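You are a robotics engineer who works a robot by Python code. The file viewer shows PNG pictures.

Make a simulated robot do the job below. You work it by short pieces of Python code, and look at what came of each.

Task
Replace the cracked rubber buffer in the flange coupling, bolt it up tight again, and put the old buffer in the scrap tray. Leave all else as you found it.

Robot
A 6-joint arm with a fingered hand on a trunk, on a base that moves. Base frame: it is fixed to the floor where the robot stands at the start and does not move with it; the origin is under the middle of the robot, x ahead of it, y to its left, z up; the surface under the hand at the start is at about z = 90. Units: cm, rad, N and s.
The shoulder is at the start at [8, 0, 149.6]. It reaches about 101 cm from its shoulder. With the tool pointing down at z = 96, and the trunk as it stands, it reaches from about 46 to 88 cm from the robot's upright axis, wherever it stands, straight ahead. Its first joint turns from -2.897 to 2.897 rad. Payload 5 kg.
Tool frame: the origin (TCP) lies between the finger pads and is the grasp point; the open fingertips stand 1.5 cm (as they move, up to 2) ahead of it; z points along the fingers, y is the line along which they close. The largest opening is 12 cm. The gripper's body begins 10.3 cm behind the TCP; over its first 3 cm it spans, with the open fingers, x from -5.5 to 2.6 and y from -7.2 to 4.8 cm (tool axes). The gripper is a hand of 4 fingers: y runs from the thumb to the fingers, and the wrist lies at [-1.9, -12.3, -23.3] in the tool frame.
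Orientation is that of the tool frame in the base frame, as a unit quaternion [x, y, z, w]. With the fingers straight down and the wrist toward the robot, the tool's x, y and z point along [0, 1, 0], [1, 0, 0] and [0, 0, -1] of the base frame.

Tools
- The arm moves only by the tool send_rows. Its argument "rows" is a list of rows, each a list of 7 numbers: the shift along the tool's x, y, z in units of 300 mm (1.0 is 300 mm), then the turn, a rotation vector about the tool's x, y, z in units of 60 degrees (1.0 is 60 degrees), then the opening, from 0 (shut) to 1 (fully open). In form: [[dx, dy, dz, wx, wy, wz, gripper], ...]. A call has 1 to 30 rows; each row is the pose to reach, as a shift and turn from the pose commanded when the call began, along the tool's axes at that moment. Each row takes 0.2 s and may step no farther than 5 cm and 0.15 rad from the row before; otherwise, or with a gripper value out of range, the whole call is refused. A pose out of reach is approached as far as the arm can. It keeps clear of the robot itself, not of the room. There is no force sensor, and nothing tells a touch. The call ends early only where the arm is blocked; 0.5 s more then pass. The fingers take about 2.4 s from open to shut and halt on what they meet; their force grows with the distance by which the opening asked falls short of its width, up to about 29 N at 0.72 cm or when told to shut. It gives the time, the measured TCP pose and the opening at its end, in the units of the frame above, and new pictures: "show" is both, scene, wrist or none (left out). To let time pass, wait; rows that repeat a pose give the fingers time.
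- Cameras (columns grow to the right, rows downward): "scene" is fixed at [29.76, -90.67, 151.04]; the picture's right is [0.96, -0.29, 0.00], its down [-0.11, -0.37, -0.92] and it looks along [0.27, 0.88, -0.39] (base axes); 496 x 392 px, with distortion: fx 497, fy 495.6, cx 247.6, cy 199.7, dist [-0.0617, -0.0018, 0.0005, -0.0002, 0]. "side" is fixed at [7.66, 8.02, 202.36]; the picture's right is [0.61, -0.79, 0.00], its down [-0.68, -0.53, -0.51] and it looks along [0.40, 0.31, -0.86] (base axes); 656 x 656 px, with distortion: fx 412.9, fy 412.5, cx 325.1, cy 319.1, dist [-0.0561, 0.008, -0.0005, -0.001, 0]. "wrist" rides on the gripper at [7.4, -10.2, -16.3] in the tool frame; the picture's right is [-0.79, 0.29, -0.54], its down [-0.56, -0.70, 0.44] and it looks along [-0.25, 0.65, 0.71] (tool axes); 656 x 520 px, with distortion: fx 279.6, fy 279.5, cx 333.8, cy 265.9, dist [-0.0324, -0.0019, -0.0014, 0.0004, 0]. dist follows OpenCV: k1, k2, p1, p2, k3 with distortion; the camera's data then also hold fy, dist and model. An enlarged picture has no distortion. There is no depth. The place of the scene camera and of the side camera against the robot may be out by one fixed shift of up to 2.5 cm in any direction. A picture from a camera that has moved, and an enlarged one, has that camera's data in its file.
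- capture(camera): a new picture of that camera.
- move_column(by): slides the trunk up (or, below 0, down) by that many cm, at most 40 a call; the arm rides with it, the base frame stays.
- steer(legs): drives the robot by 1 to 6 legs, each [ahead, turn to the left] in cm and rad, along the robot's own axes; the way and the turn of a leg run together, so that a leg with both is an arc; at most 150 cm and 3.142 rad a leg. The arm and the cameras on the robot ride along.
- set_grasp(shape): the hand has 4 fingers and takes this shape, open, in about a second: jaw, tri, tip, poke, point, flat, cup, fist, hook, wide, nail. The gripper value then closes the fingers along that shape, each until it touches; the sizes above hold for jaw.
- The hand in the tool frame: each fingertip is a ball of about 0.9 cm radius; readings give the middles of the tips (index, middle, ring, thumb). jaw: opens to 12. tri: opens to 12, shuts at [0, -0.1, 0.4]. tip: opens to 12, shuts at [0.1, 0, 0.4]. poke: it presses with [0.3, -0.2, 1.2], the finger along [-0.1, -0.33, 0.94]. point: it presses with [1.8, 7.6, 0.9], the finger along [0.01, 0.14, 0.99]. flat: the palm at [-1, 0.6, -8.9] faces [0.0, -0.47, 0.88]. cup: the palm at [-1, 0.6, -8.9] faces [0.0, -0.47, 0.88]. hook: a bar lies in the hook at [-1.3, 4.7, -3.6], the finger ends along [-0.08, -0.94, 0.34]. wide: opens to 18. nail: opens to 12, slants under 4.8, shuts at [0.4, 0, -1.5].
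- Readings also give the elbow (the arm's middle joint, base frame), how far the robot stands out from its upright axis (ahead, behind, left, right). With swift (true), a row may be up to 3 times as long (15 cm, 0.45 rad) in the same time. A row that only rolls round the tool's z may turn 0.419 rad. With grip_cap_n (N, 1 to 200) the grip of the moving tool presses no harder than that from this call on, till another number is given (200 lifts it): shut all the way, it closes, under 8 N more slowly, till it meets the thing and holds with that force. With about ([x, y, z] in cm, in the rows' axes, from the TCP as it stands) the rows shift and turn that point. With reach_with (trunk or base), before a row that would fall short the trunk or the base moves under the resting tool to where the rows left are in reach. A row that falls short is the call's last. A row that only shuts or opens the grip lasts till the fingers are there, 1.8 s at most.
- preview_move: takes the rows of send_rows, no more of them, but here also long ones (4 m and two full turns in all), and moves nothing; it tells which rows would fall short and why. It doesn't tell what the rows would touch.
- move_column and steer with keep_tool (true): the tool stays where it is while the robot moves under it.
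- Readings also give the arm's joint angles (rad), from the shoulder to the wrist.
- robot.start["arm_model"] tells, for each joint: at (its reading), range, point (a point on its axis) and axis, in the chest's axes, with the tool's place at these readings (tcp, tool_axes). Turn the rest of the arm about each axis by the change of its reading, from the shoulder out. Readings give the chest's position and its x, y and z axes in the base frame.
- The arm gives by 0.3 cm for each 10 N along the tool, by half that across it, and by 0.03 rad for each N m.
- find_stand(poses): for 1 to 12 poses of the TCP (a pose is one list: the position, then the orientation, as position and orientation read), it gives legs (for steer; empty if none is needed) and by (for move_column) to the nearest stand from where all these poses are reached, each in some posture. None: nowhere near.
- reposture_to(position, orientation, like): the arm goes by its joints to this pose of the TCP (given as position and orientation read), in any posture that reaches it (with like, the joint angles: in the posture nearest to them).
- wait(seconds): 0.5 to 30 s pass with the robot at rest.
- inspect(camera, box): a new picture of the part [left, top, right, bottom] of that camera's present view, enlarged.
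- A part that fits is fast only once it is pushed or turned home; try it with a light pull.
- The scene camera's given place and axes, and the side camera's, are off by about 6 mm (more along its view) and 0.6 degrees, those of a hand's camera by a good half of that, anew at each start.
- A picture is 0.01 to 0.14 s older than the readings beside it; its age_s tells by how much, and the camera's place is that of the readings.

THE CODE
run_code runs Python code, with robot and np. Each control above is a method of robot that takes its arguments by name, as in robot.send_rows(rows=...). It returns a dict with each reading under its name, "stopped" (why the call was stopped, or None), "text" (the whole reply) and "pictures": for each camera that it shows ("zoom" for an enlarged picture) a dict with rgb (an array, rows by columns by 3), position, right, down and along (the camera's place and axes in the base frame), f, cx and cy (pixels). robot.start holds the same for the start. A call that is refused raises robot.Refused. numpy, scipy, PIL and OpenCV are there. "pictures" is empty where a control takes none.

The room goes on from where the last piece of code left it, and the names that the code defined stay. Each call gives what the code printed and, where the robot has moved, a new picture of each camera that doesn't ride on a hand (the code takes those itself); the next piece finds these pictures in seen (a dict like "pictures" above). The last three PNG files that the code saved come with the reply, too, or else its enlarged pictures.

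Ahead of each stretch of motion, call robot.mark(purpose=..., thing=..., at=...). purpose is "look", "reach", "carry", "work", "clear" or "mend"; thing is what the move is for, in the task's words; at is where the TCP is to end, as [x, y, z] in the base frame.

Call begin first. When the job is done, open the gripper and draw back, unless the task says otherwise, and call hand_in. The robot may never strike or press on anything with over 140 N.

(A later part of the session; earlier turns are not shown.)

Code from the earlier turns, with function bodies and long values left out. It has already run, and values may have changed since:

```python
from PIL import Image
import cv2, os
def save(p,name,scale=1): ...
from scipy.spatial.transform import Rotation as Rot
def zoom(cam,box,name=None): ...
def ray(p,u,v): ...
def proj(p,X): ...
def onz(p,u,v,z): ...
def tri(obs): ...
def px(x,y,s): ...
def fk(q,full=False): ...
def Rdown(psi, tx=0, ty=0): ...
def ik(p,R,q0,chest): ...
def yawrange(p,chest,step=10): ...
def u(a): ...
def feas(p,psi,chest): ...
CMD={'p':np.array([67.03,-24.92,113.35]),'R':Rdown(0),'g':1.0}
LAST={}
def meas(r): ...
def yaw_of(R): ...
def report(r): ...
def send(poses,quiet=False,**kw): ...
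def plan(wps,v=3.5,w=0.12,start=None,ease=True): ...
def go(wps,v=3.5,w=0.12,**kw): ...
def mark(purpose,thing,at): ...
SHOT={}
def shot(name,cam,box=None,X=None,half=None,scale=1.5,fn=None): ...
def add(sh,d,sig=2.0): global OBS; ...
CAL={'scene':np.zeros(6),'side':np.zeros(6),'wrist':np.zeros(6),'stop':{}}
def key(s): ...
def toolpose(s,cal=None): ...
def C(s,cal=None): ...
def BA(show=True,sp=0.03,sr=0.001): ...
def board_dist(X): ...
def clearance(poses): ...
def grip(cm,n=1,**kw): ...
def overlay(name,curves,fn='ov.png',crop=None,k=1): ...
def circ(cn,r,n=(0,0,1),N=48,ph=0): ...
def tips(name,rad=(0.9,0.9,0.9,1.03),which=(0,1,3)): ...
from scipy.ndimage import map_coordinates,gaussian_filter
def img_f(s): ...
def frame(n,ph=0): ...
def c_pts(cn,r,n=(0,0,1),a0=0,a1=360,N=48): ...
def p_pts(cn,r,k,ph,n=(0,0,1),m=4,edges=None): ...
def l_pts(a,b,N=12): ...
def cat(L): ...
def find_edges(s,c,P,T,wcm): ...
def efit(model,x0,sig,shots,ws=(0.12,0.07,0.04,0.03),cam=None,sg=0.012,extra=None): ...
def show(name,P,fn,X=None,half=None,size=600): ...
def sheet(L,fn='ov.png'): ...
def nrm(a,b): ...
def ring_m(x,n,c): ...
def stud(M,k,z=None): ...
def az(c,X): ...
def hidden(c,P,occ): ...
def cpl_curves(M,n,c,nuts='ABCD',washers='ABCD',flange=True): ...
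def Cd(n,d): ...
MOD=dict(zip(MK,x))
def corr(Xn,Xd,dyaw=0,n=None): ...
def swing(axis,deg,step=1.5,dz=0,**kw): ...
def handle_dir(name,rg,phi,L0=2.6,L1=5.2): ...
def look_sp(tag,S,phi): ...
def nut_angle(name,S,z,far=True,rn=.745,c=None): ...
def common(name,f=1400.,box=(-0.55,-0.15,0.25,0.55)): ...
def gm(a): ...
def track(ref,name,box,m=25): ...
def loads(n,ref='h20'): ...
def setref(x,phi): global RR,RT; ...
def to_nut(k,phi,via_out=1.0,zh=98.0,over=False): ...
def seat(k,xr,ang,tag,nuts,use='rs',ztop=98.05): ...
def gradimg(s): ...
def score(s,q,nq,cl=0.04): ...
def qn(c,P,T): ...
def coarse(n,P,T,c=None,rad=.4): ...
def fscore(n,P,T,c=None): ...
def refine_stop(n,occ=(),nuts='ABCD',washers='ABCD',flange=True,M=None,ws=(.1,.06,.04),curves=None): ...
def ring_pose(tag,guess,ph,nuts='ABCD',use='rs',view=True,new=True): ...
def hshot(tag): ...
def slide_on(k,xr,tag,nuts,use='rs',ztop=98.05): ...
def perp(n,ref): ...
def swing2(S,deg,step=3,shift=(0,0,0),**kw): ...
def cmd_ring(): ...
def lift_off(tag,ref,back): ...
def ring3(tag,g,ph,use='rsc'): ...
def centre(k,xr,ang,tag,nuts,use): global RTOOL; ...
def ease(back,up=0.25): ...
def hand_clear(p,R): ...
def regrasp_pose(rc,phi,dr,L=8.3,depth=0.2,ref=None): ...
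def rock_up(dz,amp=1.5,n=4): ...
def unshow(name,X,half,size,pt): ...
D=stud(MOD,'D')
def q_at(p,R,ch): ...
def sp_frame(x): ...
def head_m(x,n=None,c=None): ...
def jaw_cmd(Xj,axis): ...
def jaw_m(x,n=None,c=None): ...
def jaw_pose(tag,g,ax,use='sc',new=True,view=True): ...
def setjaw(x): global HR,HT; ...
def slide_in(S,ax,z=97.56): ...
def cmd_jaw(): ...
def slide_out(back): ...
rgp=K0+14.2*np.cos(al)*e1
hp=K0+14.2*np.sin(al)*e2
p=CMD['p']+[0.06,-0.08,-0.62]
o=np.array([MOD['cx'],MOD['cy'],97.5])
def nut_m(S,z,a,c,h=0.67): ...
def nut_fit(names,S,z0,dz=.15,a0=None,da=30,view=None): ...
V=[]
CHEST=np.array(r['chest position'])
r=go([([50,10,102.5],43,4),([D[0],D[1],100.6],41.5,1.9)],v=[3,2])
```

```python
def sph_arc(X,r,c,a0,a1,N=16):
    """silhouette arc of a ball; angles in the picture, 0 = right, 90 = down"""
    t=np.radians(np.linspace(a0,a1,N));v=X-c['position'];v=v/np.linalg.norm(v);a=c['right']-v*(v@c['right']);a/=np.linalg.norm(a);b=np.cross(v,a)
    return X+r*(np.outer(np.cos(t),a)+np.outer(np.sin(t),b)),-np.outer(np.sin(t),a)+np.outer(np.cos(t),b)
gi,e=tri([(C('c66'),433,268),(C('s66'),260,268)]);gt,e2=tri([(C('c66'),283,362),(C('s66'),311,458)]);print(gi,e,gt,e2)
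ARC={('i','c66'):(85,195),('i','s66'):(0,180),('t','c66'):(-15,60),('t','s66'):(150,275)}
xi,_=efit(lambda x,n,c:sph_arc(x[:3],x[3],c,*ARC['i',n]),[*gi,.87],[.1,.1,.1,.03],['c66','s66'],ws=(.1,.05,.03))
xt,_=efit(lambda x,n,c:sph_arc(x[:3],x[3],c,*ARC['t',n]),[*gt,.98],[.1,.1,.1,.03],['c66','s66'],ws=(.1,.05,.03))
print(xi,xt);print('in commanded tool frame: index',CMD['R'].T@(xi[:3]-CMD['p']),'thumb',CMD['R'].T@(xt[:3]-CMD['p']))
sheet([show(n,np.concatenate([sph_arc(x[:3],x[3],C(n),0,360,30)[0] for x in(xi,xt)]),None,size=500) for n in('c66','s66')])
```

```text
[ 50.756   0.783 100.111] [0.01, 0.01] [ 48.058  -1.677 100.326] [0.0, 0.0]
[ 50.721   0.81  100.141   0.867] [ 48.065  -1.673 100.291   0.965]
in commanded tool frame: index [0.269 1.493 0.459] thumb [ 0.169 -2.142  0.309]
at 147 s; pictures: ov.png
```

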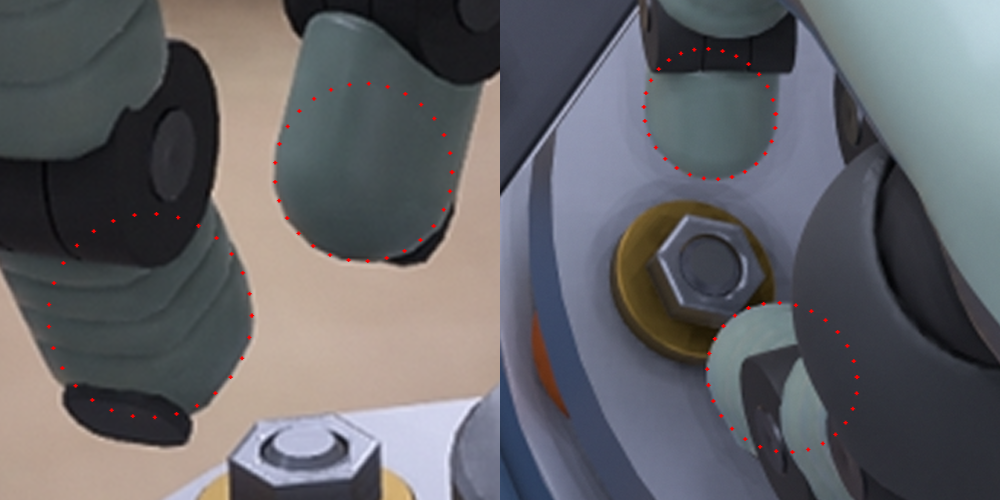

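```python
TI=CMD['R'].T@(xi[:3]-CMD['p']);TT=CMD['R'].T@(xt[:3]-CMD['p']);RI,RTH=.87,.965
def sweep(S,psi,finger,zi,ztop,sgn=1,press=.13,lim=(52,52),step=20,dz=0):
    """one tip rolls round the nut at S. sgn 1: anticlockwise. zi: height of the index ball, lim: arc before/after the middle"""
    R=Rdown(psi);t,r_=(TI,RI) if finger=='i' else (TT,RTH);z=zi+(0 if finger=='i' else TI[2]-TT[2])
    rh=np.sqrt(r_**2-max(0,z-ztop+.02)**2);rc=.69+rh-press;rf=.75+rh+.1
    a0,a1=-lim[0],lim[1];n=int(np.ceil((a1-a0-24)/step));al=[a0]+list(np.linspace(a0+12,a1-12,n+1))+[a1];out=[]
    for j,a in enumerate(al):
        rho=rf if j in(0,len(al)-1) else rc
        X=np.r_[S[:2],z+dz*j/(len(al)-1)]+rho*u(psi+(0 if finger=='i' else 180)+sgn*a);out.append((X-R@t,R,CMD['g']))
    return out
def nut_look(k,tag,z0,dz=.2,cams='cs',view=True):
    S=stud(MOD,k);X=np.r_[S[:2],z0-.2];V=[]
    for c_,cam in(('c','scene'),('s','side'),('w','wrist')): shot(c_+tag,cam,X=X,half=3 if cam!='side' else 3.5,fn='t')
    os.remove('t.png');res=nut_fit([c_+tag for c_ in cams],S,z0,dz);print(k,res)
    if view: sheet([show(c_+tag,nut_m(S,res[0],res[1],C(c_+tag))[0][::3],None,X=X,half=2.3,size=420) for c_ in 'csw'])
    return res
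L=sweep(D,41.5,'t',97.98,97.85)
mark('work','nut',L[-1][0])
pl=plan([(L[0][0]+[0,0,1.0],None,None),(L[0][0],None,None)],v=[1,.5])
r=send(pl+L[1:]);print(r['fingertips'])
nut_look('D','67',97.9)
```

```text
t 150.1 p [51.49 -0.91 98.48] dp [-0.115 -0.058  0.041] drot(deg,base) [ 0.09  0.21 -0.07] yaw 41.4 grip 1.94 STOP: None
[[0.15, 1.8, 0.49], [-1.1, -0.45, -5.5], [-3.37, -0.81, -6.53], [0.01, -1.88, 0.33]]
D (97.856, 55.5, 0.47)
at 150 s; pictures: scene, side, ov.png
```

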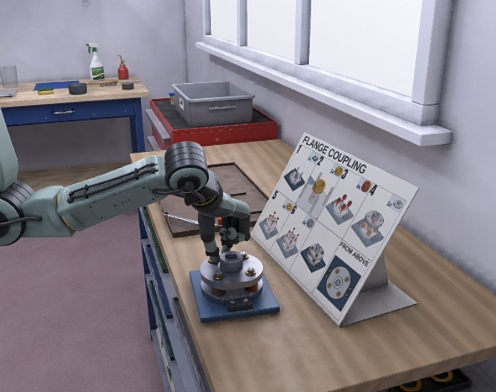

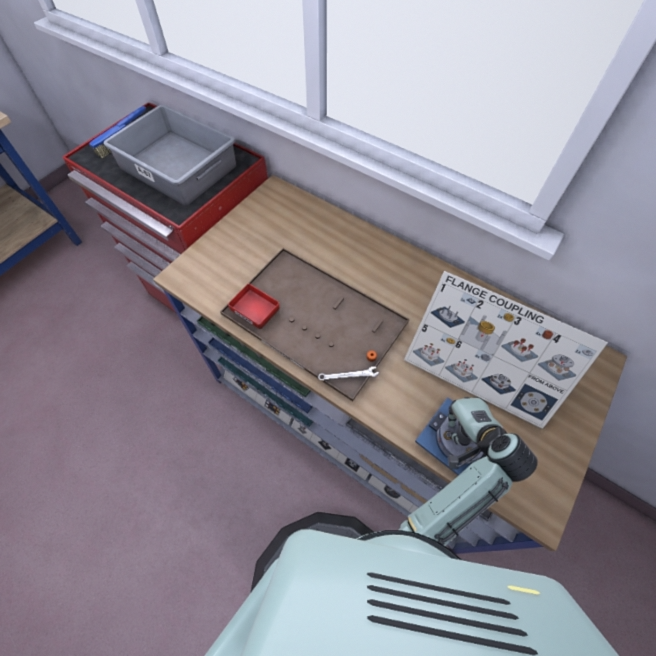

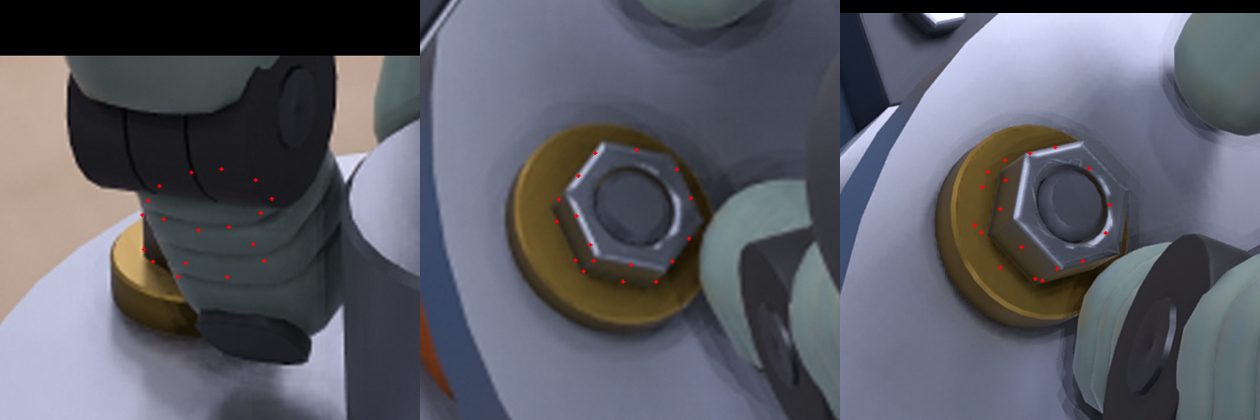

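```python
def wn_curves(S,z,a,c,a0,stud_vis=True):
    L=[c_pts(np.r_[S[:2],MOD['zw']-.02],1.095,a0=a0+95,a1=a0+150,N=8),c_pts(np.r_[S[:2],MOD['zw']-.02],1.095,a0=a0+210,a1=a0+265,N=8),c_pts(np.r_[S[:2],MOD['zf']+.02],1.095,a0=a0-80,a1=a0+80,N=16)]
    return cat(L)
def wrist_nut(n,S,z0,dz=.2,washer=True):
    s=SHOT[n];p,R=meas(s['r']);k=key(s)
    CAL['stop'][k]=np.r_[(s['cmd']['p']-p)*.5+[-.1,-.05,-.1],Rot.from_matrix(s['cmd']['R']@R.T).as_rotvec()*.5]
    c=C(n);a0=az(c,S);f=lambda x,n,c:wn_curves(S,0,0,c,a0)
    d,sc=coarse(n,*f(0,n,c),rad=.45);CAL['stop'][k][:3]-=d
    x,_=efit(f,CAL['stop'][k],[.05]*3+[.0002]*3,[n],ws=(.06,.03),cam=lambda x,n:Cd(n,x));CAL['stop'][k]=x
    return nut_fit([n],S,z0,dz),fscore(n,*f(0,n,C(n)))
print(wrist_nut('w66',D,97.9),wrist_nut('w67',D,97.9))
sheet([show(n,nut_m(D,97.85,54.5,C(n))[0][::2],None,X=D-[0,0,.3],half=1.4,size=600) for n in('w66','w67')])
```

```text
((97.859, 0.0, 0.49), 0.63) ((97.84, 58.5, 0.47), 0.75)
at 150 s; pictures: ov.png
```

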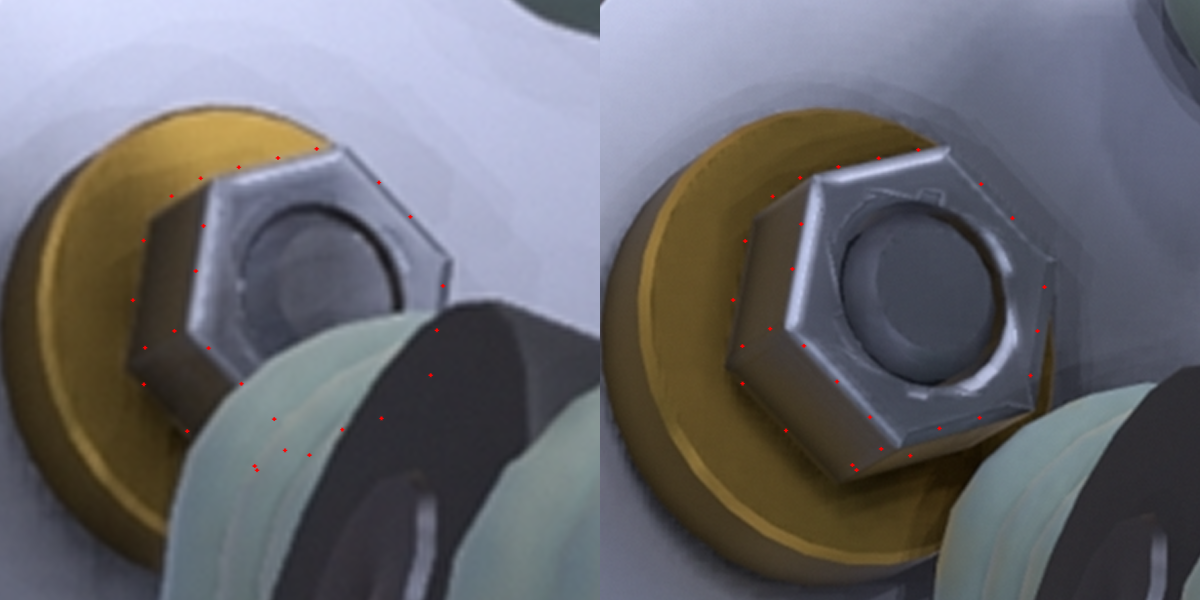

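```python
L=sweep(D,41.5,'i',97.98,97.85,press=.28)
mark('work','nut',L[-1][0])
r=send(L[:4]);print(r['fingertips'])
nut_look('D','68',97.9,cams='s')
g=L[3][0]+L[3][1]@TI
x,_=efit(lambda x,n,c:sph_arc(x[:3],.87,c,*{'s68':(0,180),'c68':(100,200)}[n]),g,[.2,.2,.01],['s68'],ws=(.3,.15,.05));print(g,x,np.linalg.norm((x-D)[:2]))
```

```text
t 151.3 p [49.85 -0.72 98.38] dp [ 0.06   0.012 -0.059] drot(deg,base) [-0.06  0.15 -0.07] yaw 41.4 grip 1.95 STOP: None
[[0.13, 1.86, 0.51], [-1.1, -0.45, -5.5], [-3.37, -0.81, -6.53], [0.01, -1.88, 0.33]]
D (97.864, 54.0, 0.73)
[50.73   0.459 97.98 ] [50.967  0.539 97.98 ] 1.5003460937540327
at 151 s; pictures: scene, side, ov.png
```

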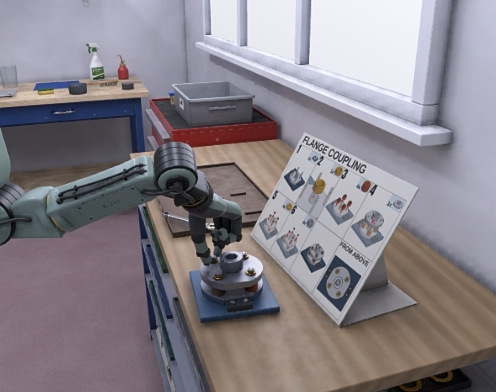

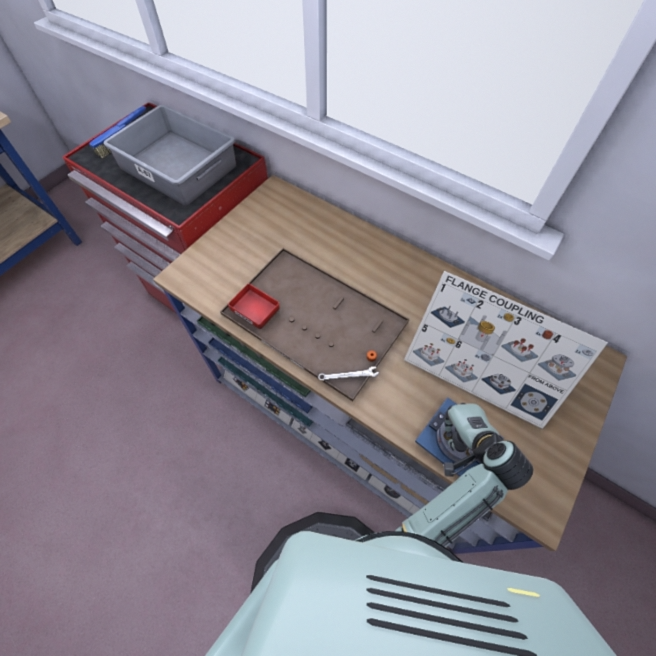

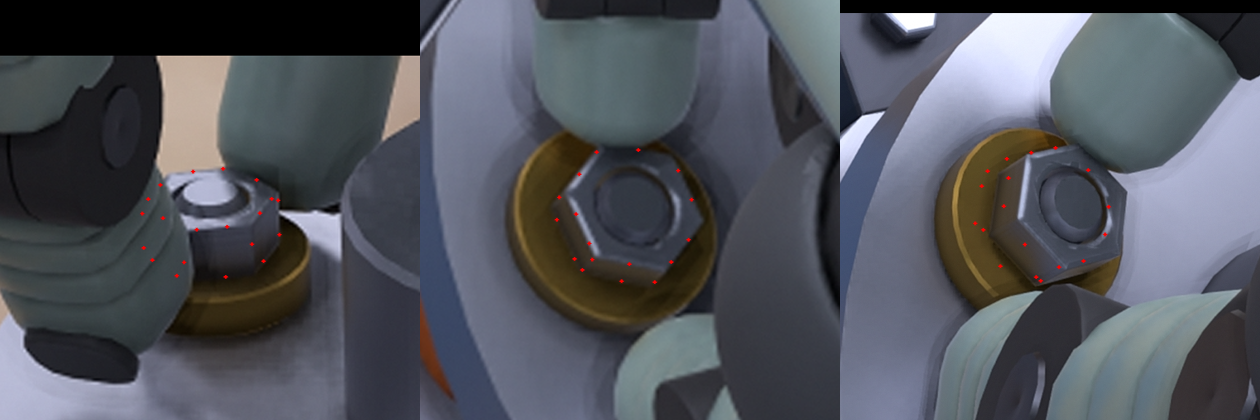

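```python
MID=np.array([.1,-.05,.47]);WOFF={'D':np.array([-.22,-.05,0.])}
def pin(k,psi,zi,g=None):
    R=Rdown(psi);return (np.r_[stud(MOD,k)[:2],zi]-WOFF[k]-R@MID,R,CMD['g'] if g is None else g/12)
def twist(k,a,b,zi,g=None,step=14,dz=0):
    n=int(np.ceil(abs(b-a)/step));return [pin(k,a+(b-a)*i/n,zi+dz*i/n,g) for i in range(1,n+1)]
print(q_at(*pin('D',82,98)[:2],CHEST))
mark('work','nut',pin('D',79,98)[0])
send([pin('D',41.5,97.98)]+twist('D',41.5,24,97.98,step=8),quiet=True)
r=grip(0,grip_cap_n=18)
r=send(twist('D',24,79,97.98,step=8));print(r['fingertips'])
nut_look('D','69',97.9,cams='w');print(wrist_nut('w69',D,97.9))
```

```text
(array([ 0.292,  0.173,  0.   ,  1.722,  0.685, -1.919, -1.489]), np.float64(2.9807708270755263e-12))
t 153.9 p [50.14 -0.5  98.84] dp [ 0.052 -0.098  0.39 ] drot(deg,base) [ 0.1  -0.06 -0.01] yaw 24.0 grip 0.75 STOP: None
  tips [0.43, 0.48, 0.3] [0.14, -0.82, 0.04]
t 155.8 p [50.09 -0.33 98.93] dp [-0.019 -0.029  0.48 ] drot(deg,base) [ 0.09 -0.24 -0.02] yaw 79.0 grip 0.23 STOP: None
[[0.3, 0.69, 0.4], [-1.12, -0.4, -6.7], [-3.31, -0.65, -7.55], [0.2, -0.45, 0.2]]
D (97.902, 31.5, 0.21)
((97.703, 46.5, 0.15), 0.5)
at 156 s; pictures: scene, side, ov.png
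```

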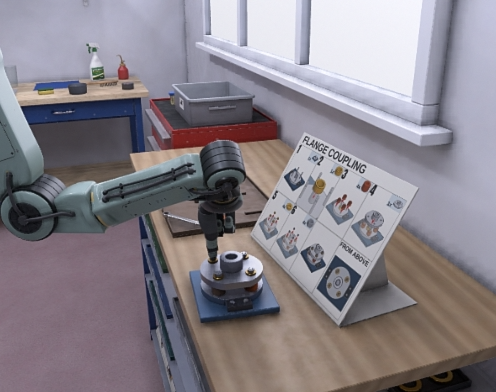

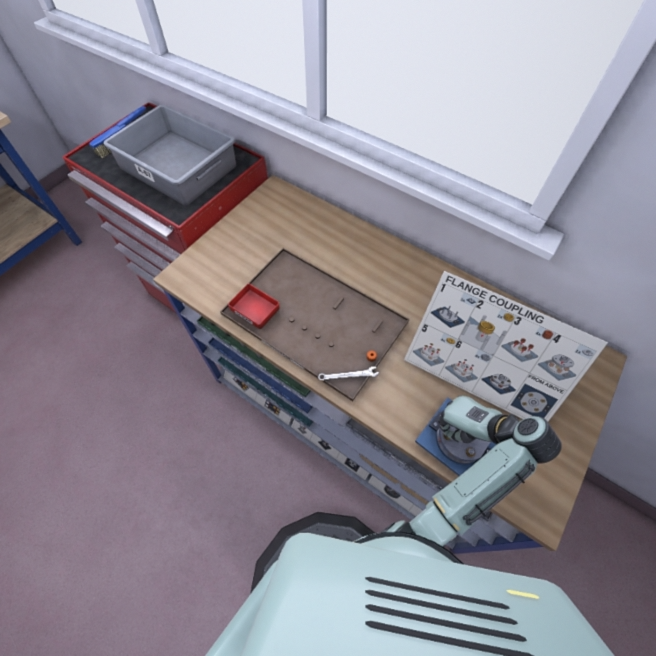

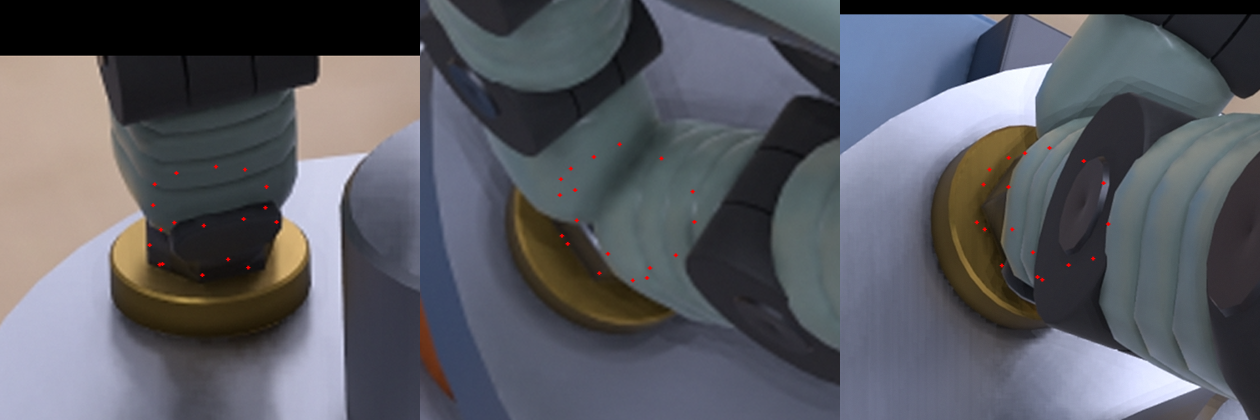

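```python
mark('mend','nut',pin('D',41.5,98.1)[0])
r=send([pin('D',79,98.3,.7),pin('D',79,98.3,1.4),pin('D',76,98.2,2.0)]+twist('D',76,41.5,98.1,2.0,step=8));print(r['fingertips'])
nut_look('D','70',97.9,cams='s');print(wrist_nut('w70',D,97.9))
```

```text
t 158.2 p [50.07 -0.39 98.64] dp [-0.035 -0.017  0.07 ] drot(deg,base) [ 0.31 -0.14  0.09] yaw 41.6 grip 1.88 STOP: None
[[0.05, 1.95, 0.43], [-1.07, -0.54, -5.42], [-3.32, -0.93, -6.61], [0.03, -2.06, 0.33]]
D (97.863, 6.0, 0.73)
((97.911, 6.0, 0.48), 0.6)
at 158 s; pictures: scene, side, ov.png
```

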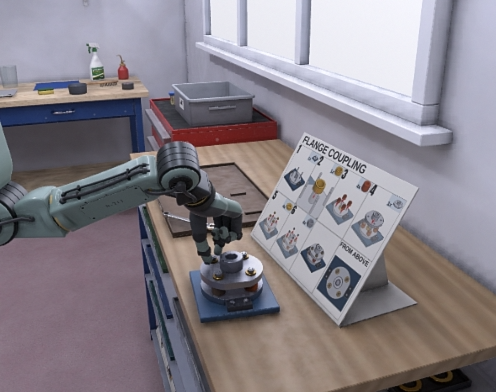

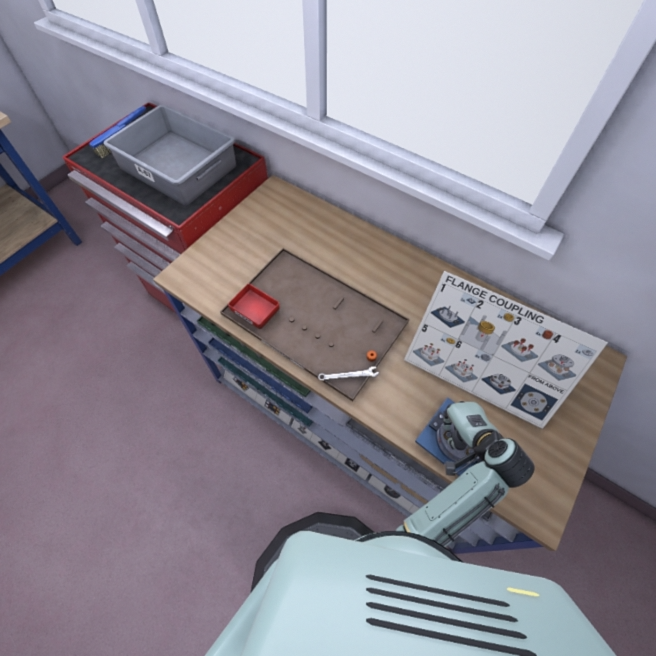

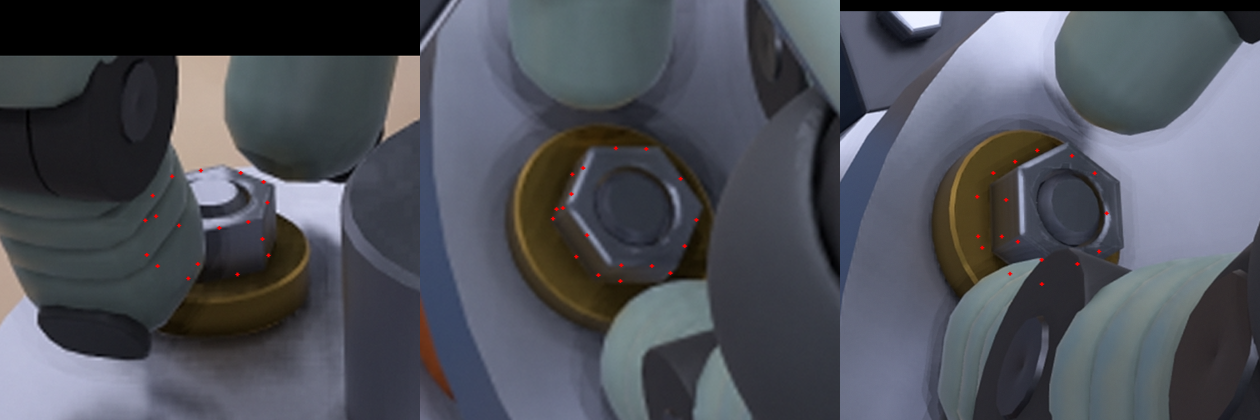

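```python
MID=np.array([.08,-.05,.39]);TX=-2.5
def pin(k,psi,zi,g=None):
    R=Rdown(psi,tx=TX);return (np.r_[stud(MOD,k)[:2],zi]-WOFF[k]-R@MID,R,CMD['g'] if g is None else g/12)
mark('work','nut',pin('D',36,97.78)[0])
send([pin('D',39,97.95),pin('D',36,97.82),pin('D',36,97.76)])
r=grip(0,grip_cap_n=10)
nut_look('D','71',97.9,cams='s')
```

```text
t 158.9 p [50.03 -0.51 98.3 ] dp [-0.045 -0.134  0.148] drot(deg,base) [-0.05 -0.25  0.1 ] yaw 36.1 grip 1.93 STOP: None
t 160.0 p [50.12 -0.46 98.28] dp [ 0.045 -0.084  0.128] drot(deg,base) [-0.05 -0.25  0.1 ] yaw 36.1 grip 0.89 STOP: None
  tips [0.21, 1.2, 0.5] [0.05, -1.62, 0.36]
D (97.849, 3.0, 0.44)
at 160 s; pictures: scene, side, ov.png
```

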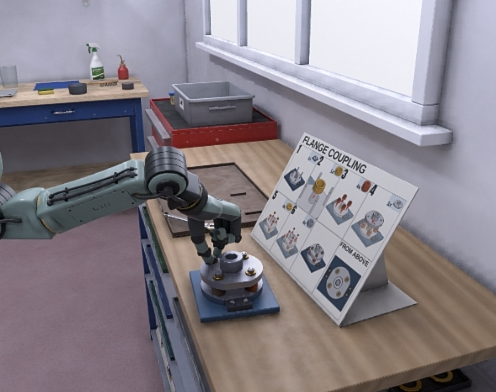

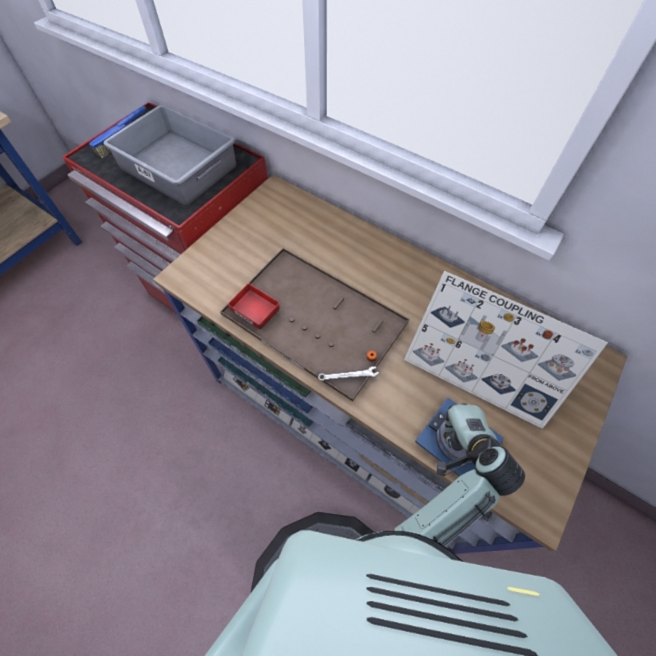

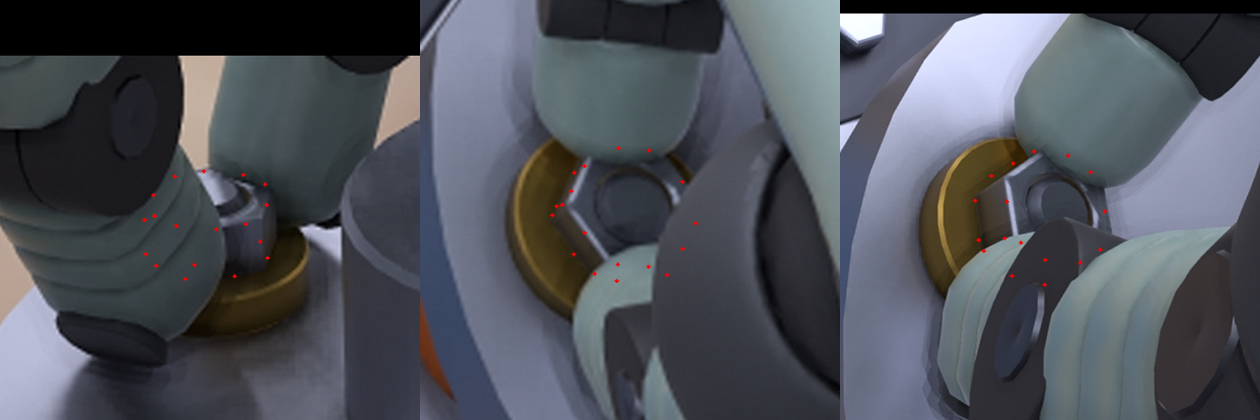

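```python
mark('work','nut D of the flange coupling',pin('D',80,97.76)[0])
r=send(twist('D',36,80,97.76,step=11));print(r['fingertips'])
print(nut_look('D','d20',97.9))
```

```text
t 161.2 p [50.17 -0.19 98.2 ] dp [0.084 0.122 0.048] drot(deg,base) [ 0.26 -0.04  0.24] yaw 80.2 grip 0.78 STOP: None
[[0.29, 0.96, 0.54], [-1.1, -0.28, -6.77], [-3.28, -0.68, -7.75], [0.0, -1.25, 0.25]]
D (97.896, 51.0, 0.2)
(97.896, 51.0, 0.2)
at 161 s; pictures: scene, side, ov.png
```

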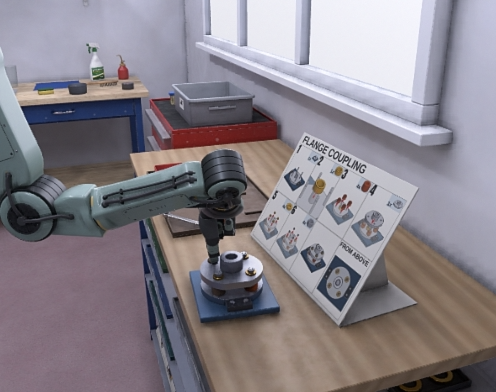

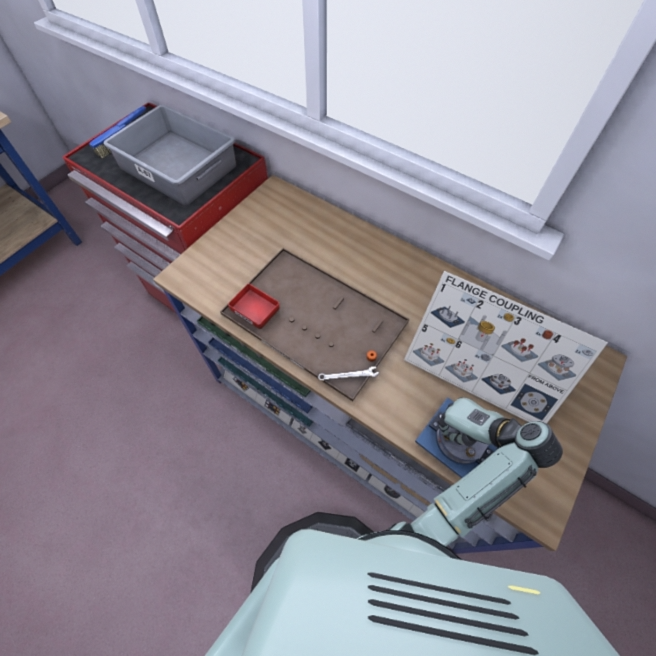

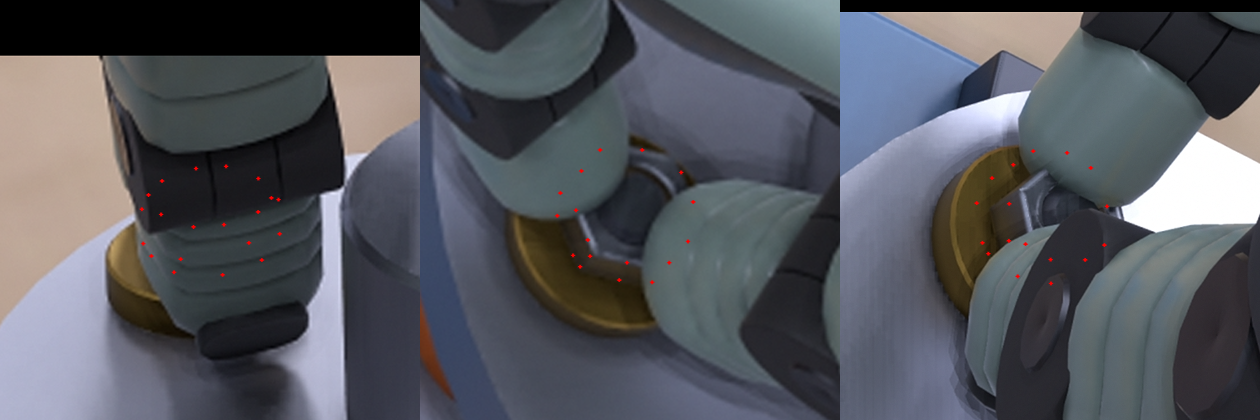

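```python
r=LAST['r'];p,R=meas(r);ft=np.array(r['fingertips'])
for i in(0,3): print(p+R@ft[i], p+R@ft[i]+WOFF['D']-stud(MOD,'D'))
V=[show(n,np.zeros((1,3)),None,X=np.r_[stud(MOD,'D')[:2],97.8],half=2.0,size=620) for n in('sd20','wd20')]
sheet(V)
```

```text
[50.051  0.83  97.707] [ 0.05   1.161 -0.242]
[49.96  -1.409 97.89 ] [-0.041 -1.078 -0.059]
at 161 s; pictures: ov.png
```

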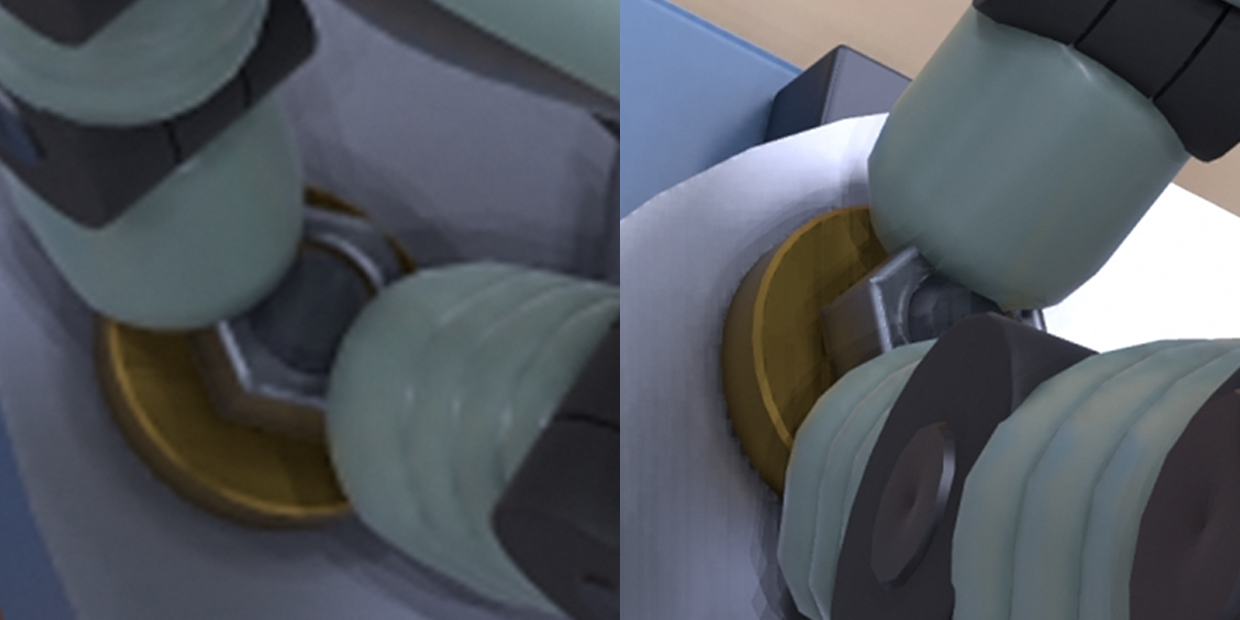

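```python
mark('work','nut D of the flange coupling',pin('D',41.5,97.8)[0])
r=send([pin('D',80,97.76,2.0)]+twist('D',80,41.5,97.78,2.0,step=20));print(r['fingertips'])
print(nut_look('D','d21',97.9,cams='s'))
```

```text
t 163.1 p [50.03 -0.4  98.4 ] dp [-0.049 -0.031  0.228] drot(deg,base) [-0.26  0.23  0.19] yaw 41.7 grip 2.32 STOP: None
[[0.15, 1.89, 0.5], [-1.1, -0.44, -5.57], [-3.27, -0.75, -6.55], [0.06, -2.48, 0.43]]
D (97.877, 54.0, 0.79)
(97.877, 54.0, 0.79)
at 163 s; pictures: scene, side, ov.png
```

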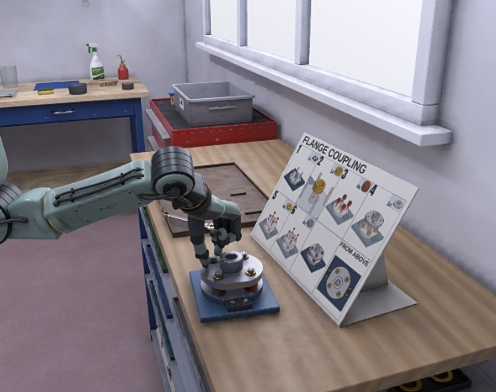

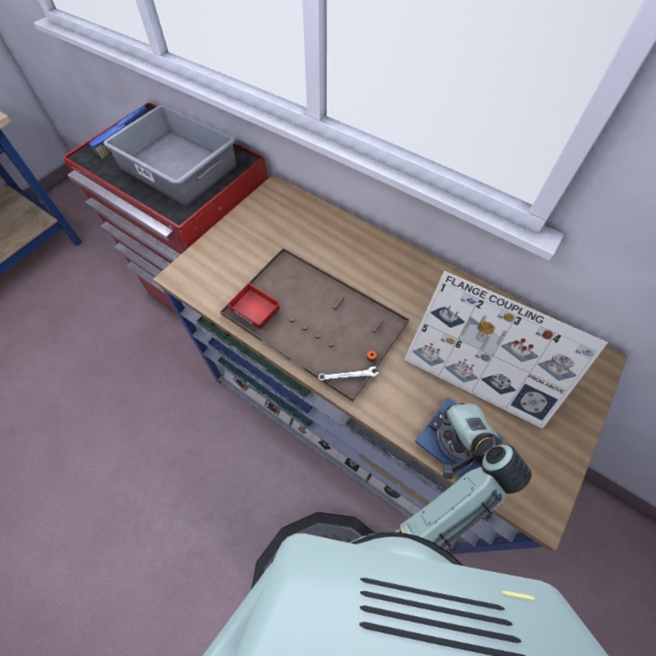

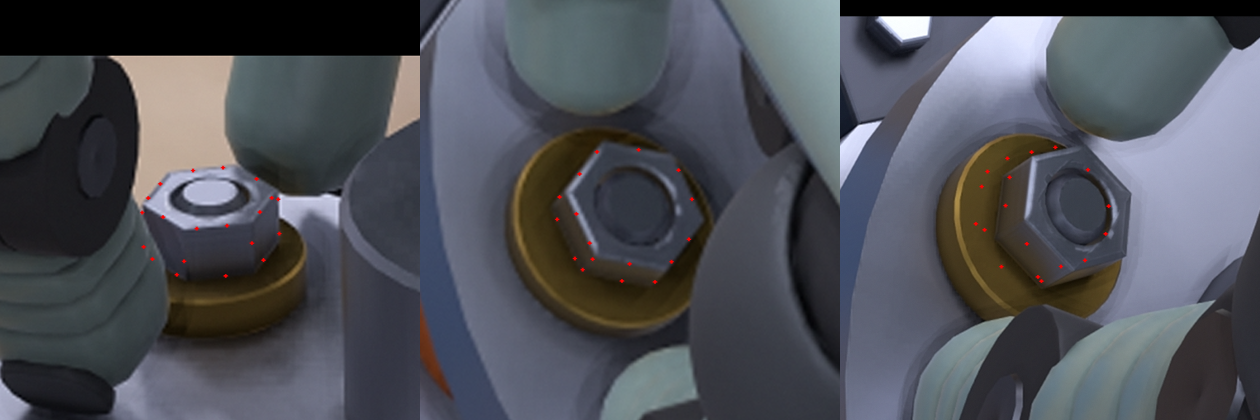

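```python
SD=stud(MOD,'D')-WOFF['D']
CMD['g']=1.9/12 if False else CMD['g']
TIc=TI.copy();TTc=TT.copy()
P=sweep(SD,41.5,'i',97.76,97.88,sgn=1,press=.25,lim=(45,45),step=17)
for p,R,g in P: print(p, p+R@TI-SD)
mark('work','nut D of the flange coupling',P[-1][0])
r=send(P);print(r['fingertips'])
print(nut_look('D','d22',97.9,cams='s'))
```

```text
[50.778 -1.627 98.219] [ 1.717 -0.105 -0.189]
[50.357 -1.328 98.219] [ 1.296  0.194 -0.189]
[50.249 -0.968 98.219] [ 1.187  0.554 -0.189]
[50.043 -0.654 98.219] [ 0.981  0.868 -0.189]
[49.756 -0.411 98.219] [ 0.694  1.111 -0.189]
[49.412 -0.26  98.219] [ 0.35   1.262 -0.189]
[49.167  0.195 98.219] [ 0.105  1.717 -0.189]
t 164.9 p [49.17  0.18 98.17] dp [ 0.003 -0.015 -0.049] drot(deg,base) [0.15 0.06 0.19] yaw 41.7 grip 1.84 STOP: None
[[0.15, 1.89, 0.5], [-1.1, -0.44, -5.57], [-3.27, -0.75, -6.55], [-0.03, -1.97, 0.44]]
D (97.877, 54.0, 0.42)
(97.877, 54.0, 0.42)
at 165 s; pictures: scene, side, ov.png
```

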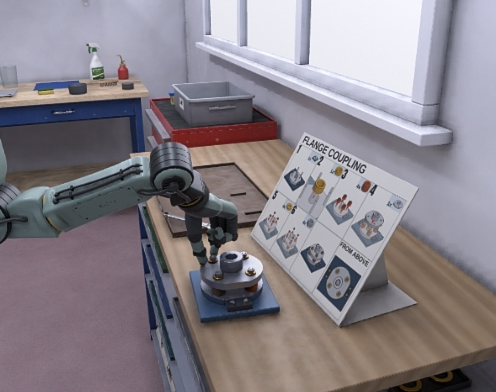

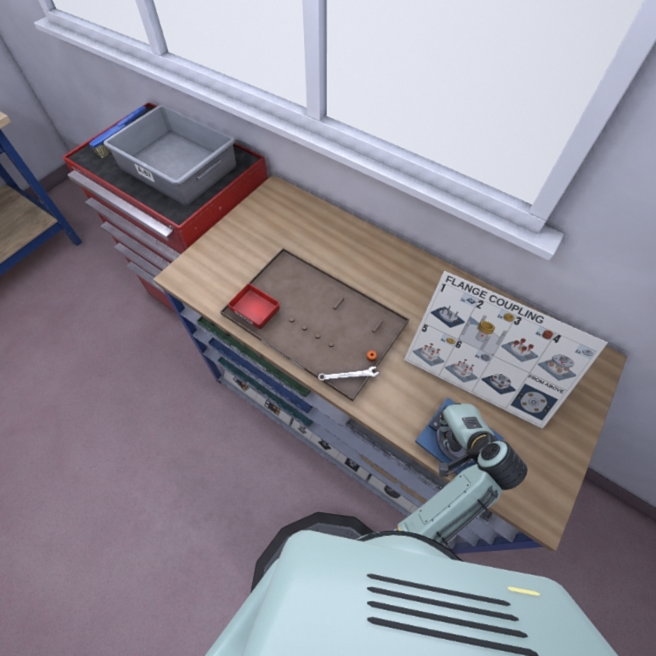

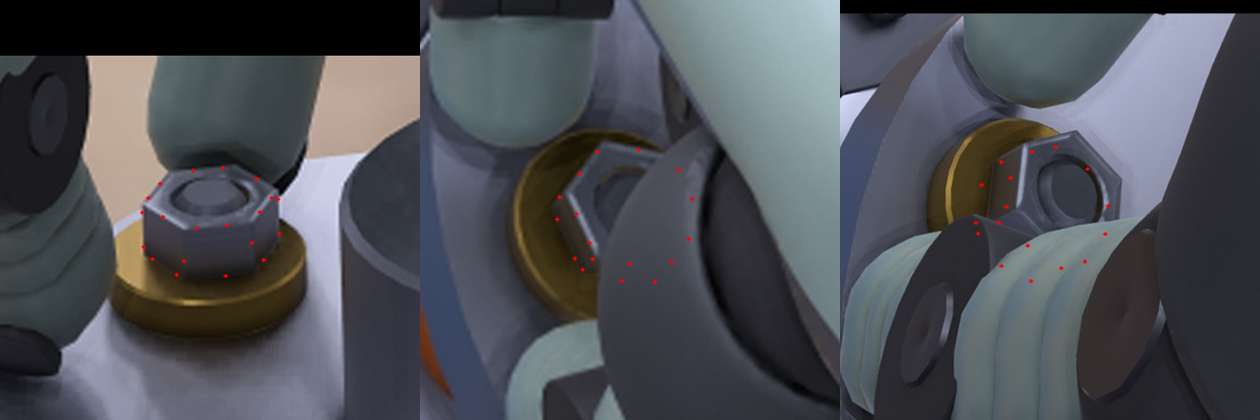

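```python
def settips():
    global TI,TT
    ft=np.array(LAST['r']['fingertips']);TI=ft[0].copy();TT=ft[3].copy()
settips()
P=sweep(SD,41.5,'t',97.8,97.88,sgn=1,press=.3,lim=(42,45),step=17)
for p,R,g in P: print(p, p+R@TT-SD,p+R@TI-SD)
mark('work','nut D of the flange coupling',P[-1][0])
r=send(P);print(r['fingertips'])
print(nut_look('D','d23',97.9,cams='s'))
```

```text
[49.642  1.013 98.3  ] [-1.815  0.016 -0.089] [ 0.957  2.708 -0.149]
[50.129  0.727 98.3  ] [-1.328 -0.27  -0.089] [ 1.444  2.422 -0.149]
[50.252  0.377 98.3  ] [-1.205 -0.62  -0.089] [ 1.567  2.072 -0.149]
[50.466  0.073 98.3  ] [-0.991 -0.924 -0.089] [ 1.781  1.768 -0.149]
[50.754 -0.161 98.3  ] [-0.703 -1.158 -0.089] [ 2.069  1.534 -0.149]
[51.095 -0.309 98.3  ] [-0.362 -1.306 -0.089] [ 2.41   1.387 -0.149]
[51.346 -0.815 98.3  ] [-0.111 -1.812 -0.089] [ 2.661  0.881 -0.149]
t 166.6 p [51.36 -0.83 98.26] dp [ 0.014 -0.015 -0.04 ] drot(deg,base) [0.15 0.06 0.19] yaw 41.7 grip 1.94 STOP: None
[[0.15, 1.89, 0.5], [-1.1, -0.44, -5.57], [-3.27, -0.75, -6.55], [-0.12, -1.76, 0.31]]
D (97.898, 55.5, 0.77)
(97.898, 55.5, 0.77)
at 167 s; pictures: scene, side, ov.png
```

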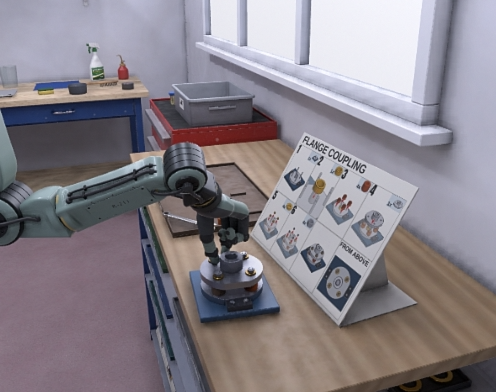

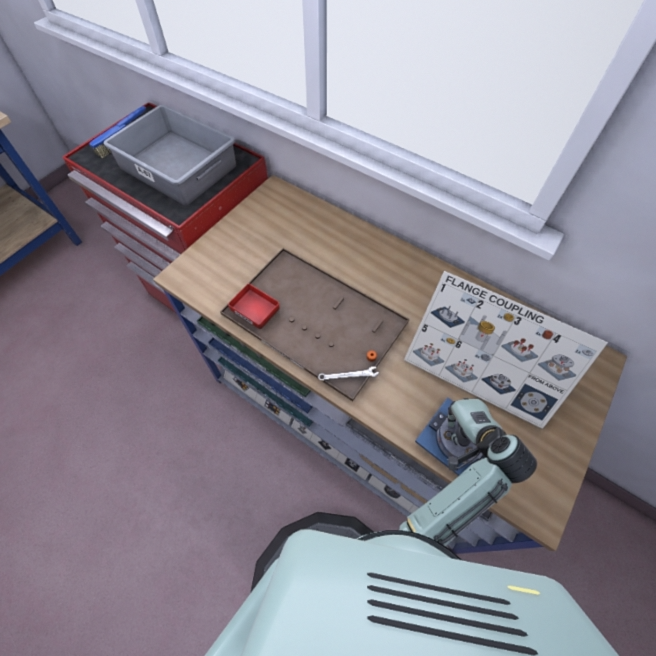

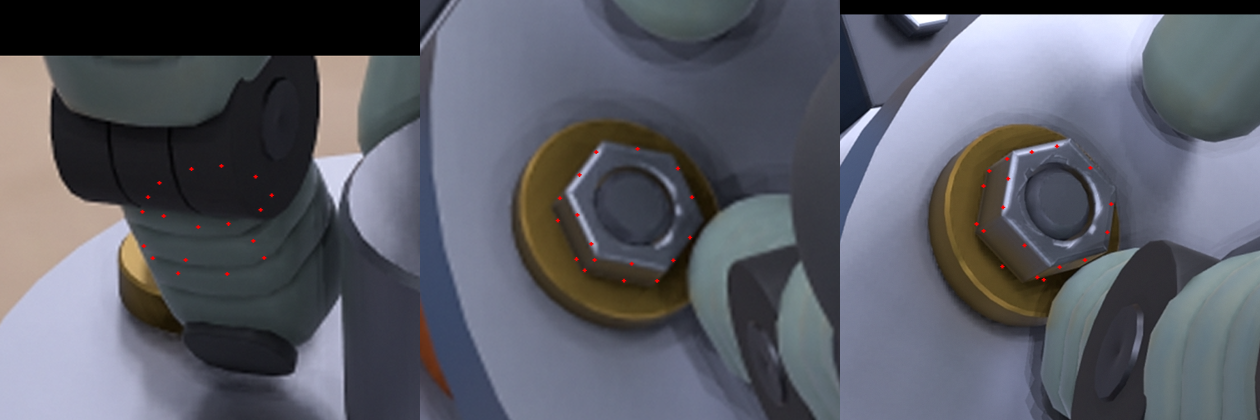

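```python
X=np.r_[stud(MOD,'D')[:2],97.8]
V=[show(n,np.zeros((1,3)),None,X=X,half=1.3,size=420) for n in('sd21','sd22','sd23')]
V2=[show(n,np.zeros((1,3)),None,X=X,half=1.3,size=420) for n in('wd21','wd22','wd23')]
Image.fromarray(np.vstack([np.hstack(V),np.hstack(V2)])).save('ov.png')
for n in('cd21','cd22'): print(nut_fit([n],stud(MOD,'D'),97.9))
```

```text
(97.872, 54.0, 0.64)
(97.885, 54.0, 0.66)
at 167 s; pictures: ov.png
```

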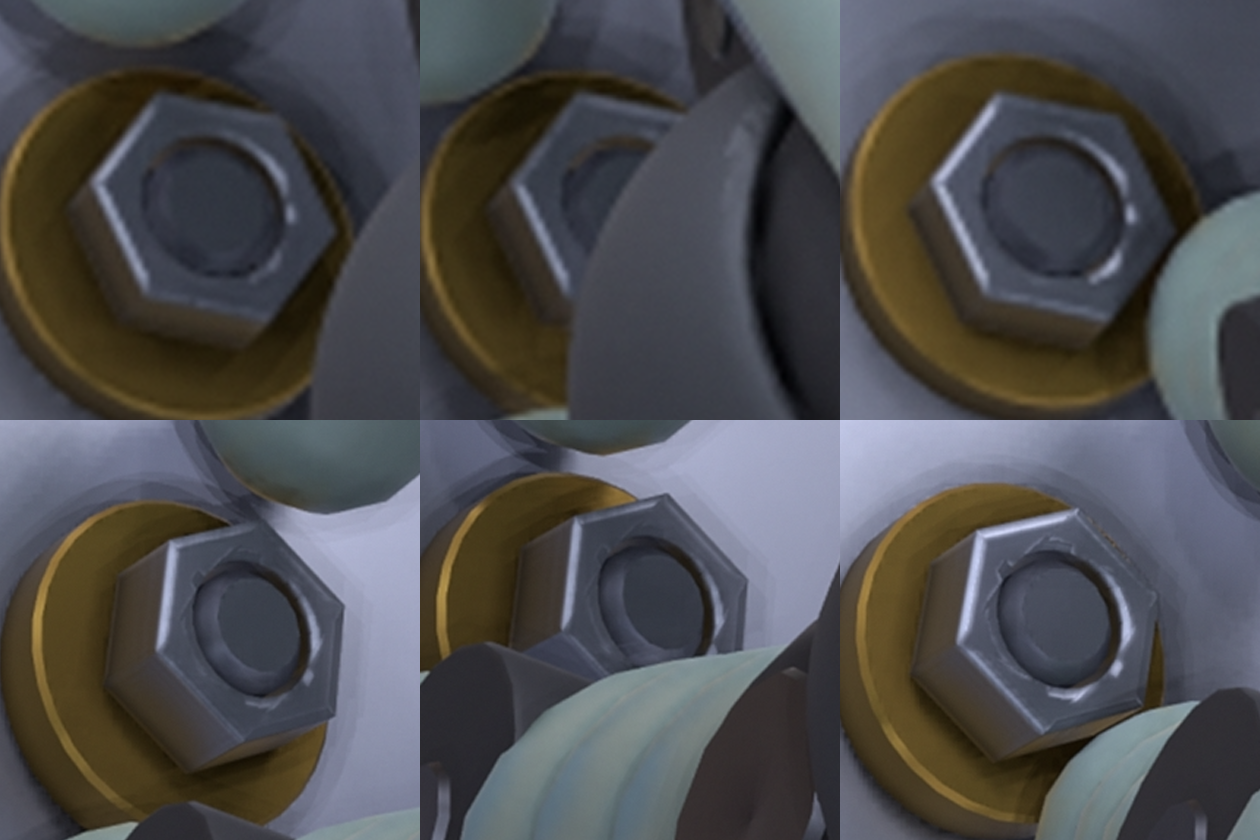

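```python
settips()
P=sweep(SD,41.5,'i',97.9,97.88,sgn=1,press=.55,lim=(42,48),step=17)
for p,R,g in P: print(p, p+R@TI-SD,p+R@TT-SD)
mark('work','nut D of the flange coupling',P[-1][0])
r=send(P);print(r['fingertips'])
print(nut_look('D','d24',97.9,cams='c'))
```

```text
[50.404 -1.711 98.4  ] [ 1.719 -0.015 -0.049] [-0.836 -2.636  0.141]
[49.674 -1.494 98.4  ] [ 0.989  0.201 -0.049] [-1.566 -2.42   0.141]
[49.576 -1.222 98.4  ] [ 0.891  0.474 -0.049] [-1.664 -2.147  0.141]
[49.405 -0.988 98.4  ] [ 0.72   0.707 -0.049] [-1.835 -1.914  0.141]
[49.174 -0.813 98.4  ] [ 0.489  0.883 -0.049] [-2.066 -1.738  0.141]
[48.904 -0.71  98.4  ] [ 0.218  0.985 -0.049] [-2.336 -1.636  0.141]
[48.7    0.023 98.4  ] [ 0.015  1.719 -0.049] [-2.54  -0.902  0.141]
t 168.5 p [48.64 -0.07 98.27] dp [-0.06  -0.093 -0.13 ] drot(deg,base) [0.15 0.06 0.19] yaw 41.7 grip 2.19 STOP: None
[[0.13, 1.53, 0.38], [-1.1, -0.44, -5.57], [-3.27, -0.75, -6.55], [0.04, -2.04, 0.26]]
D (97.888, 28.5, 0.55)
(97.888, 28.5, 0.55)
at 168 s; pictures: scene, side, ov.png
```

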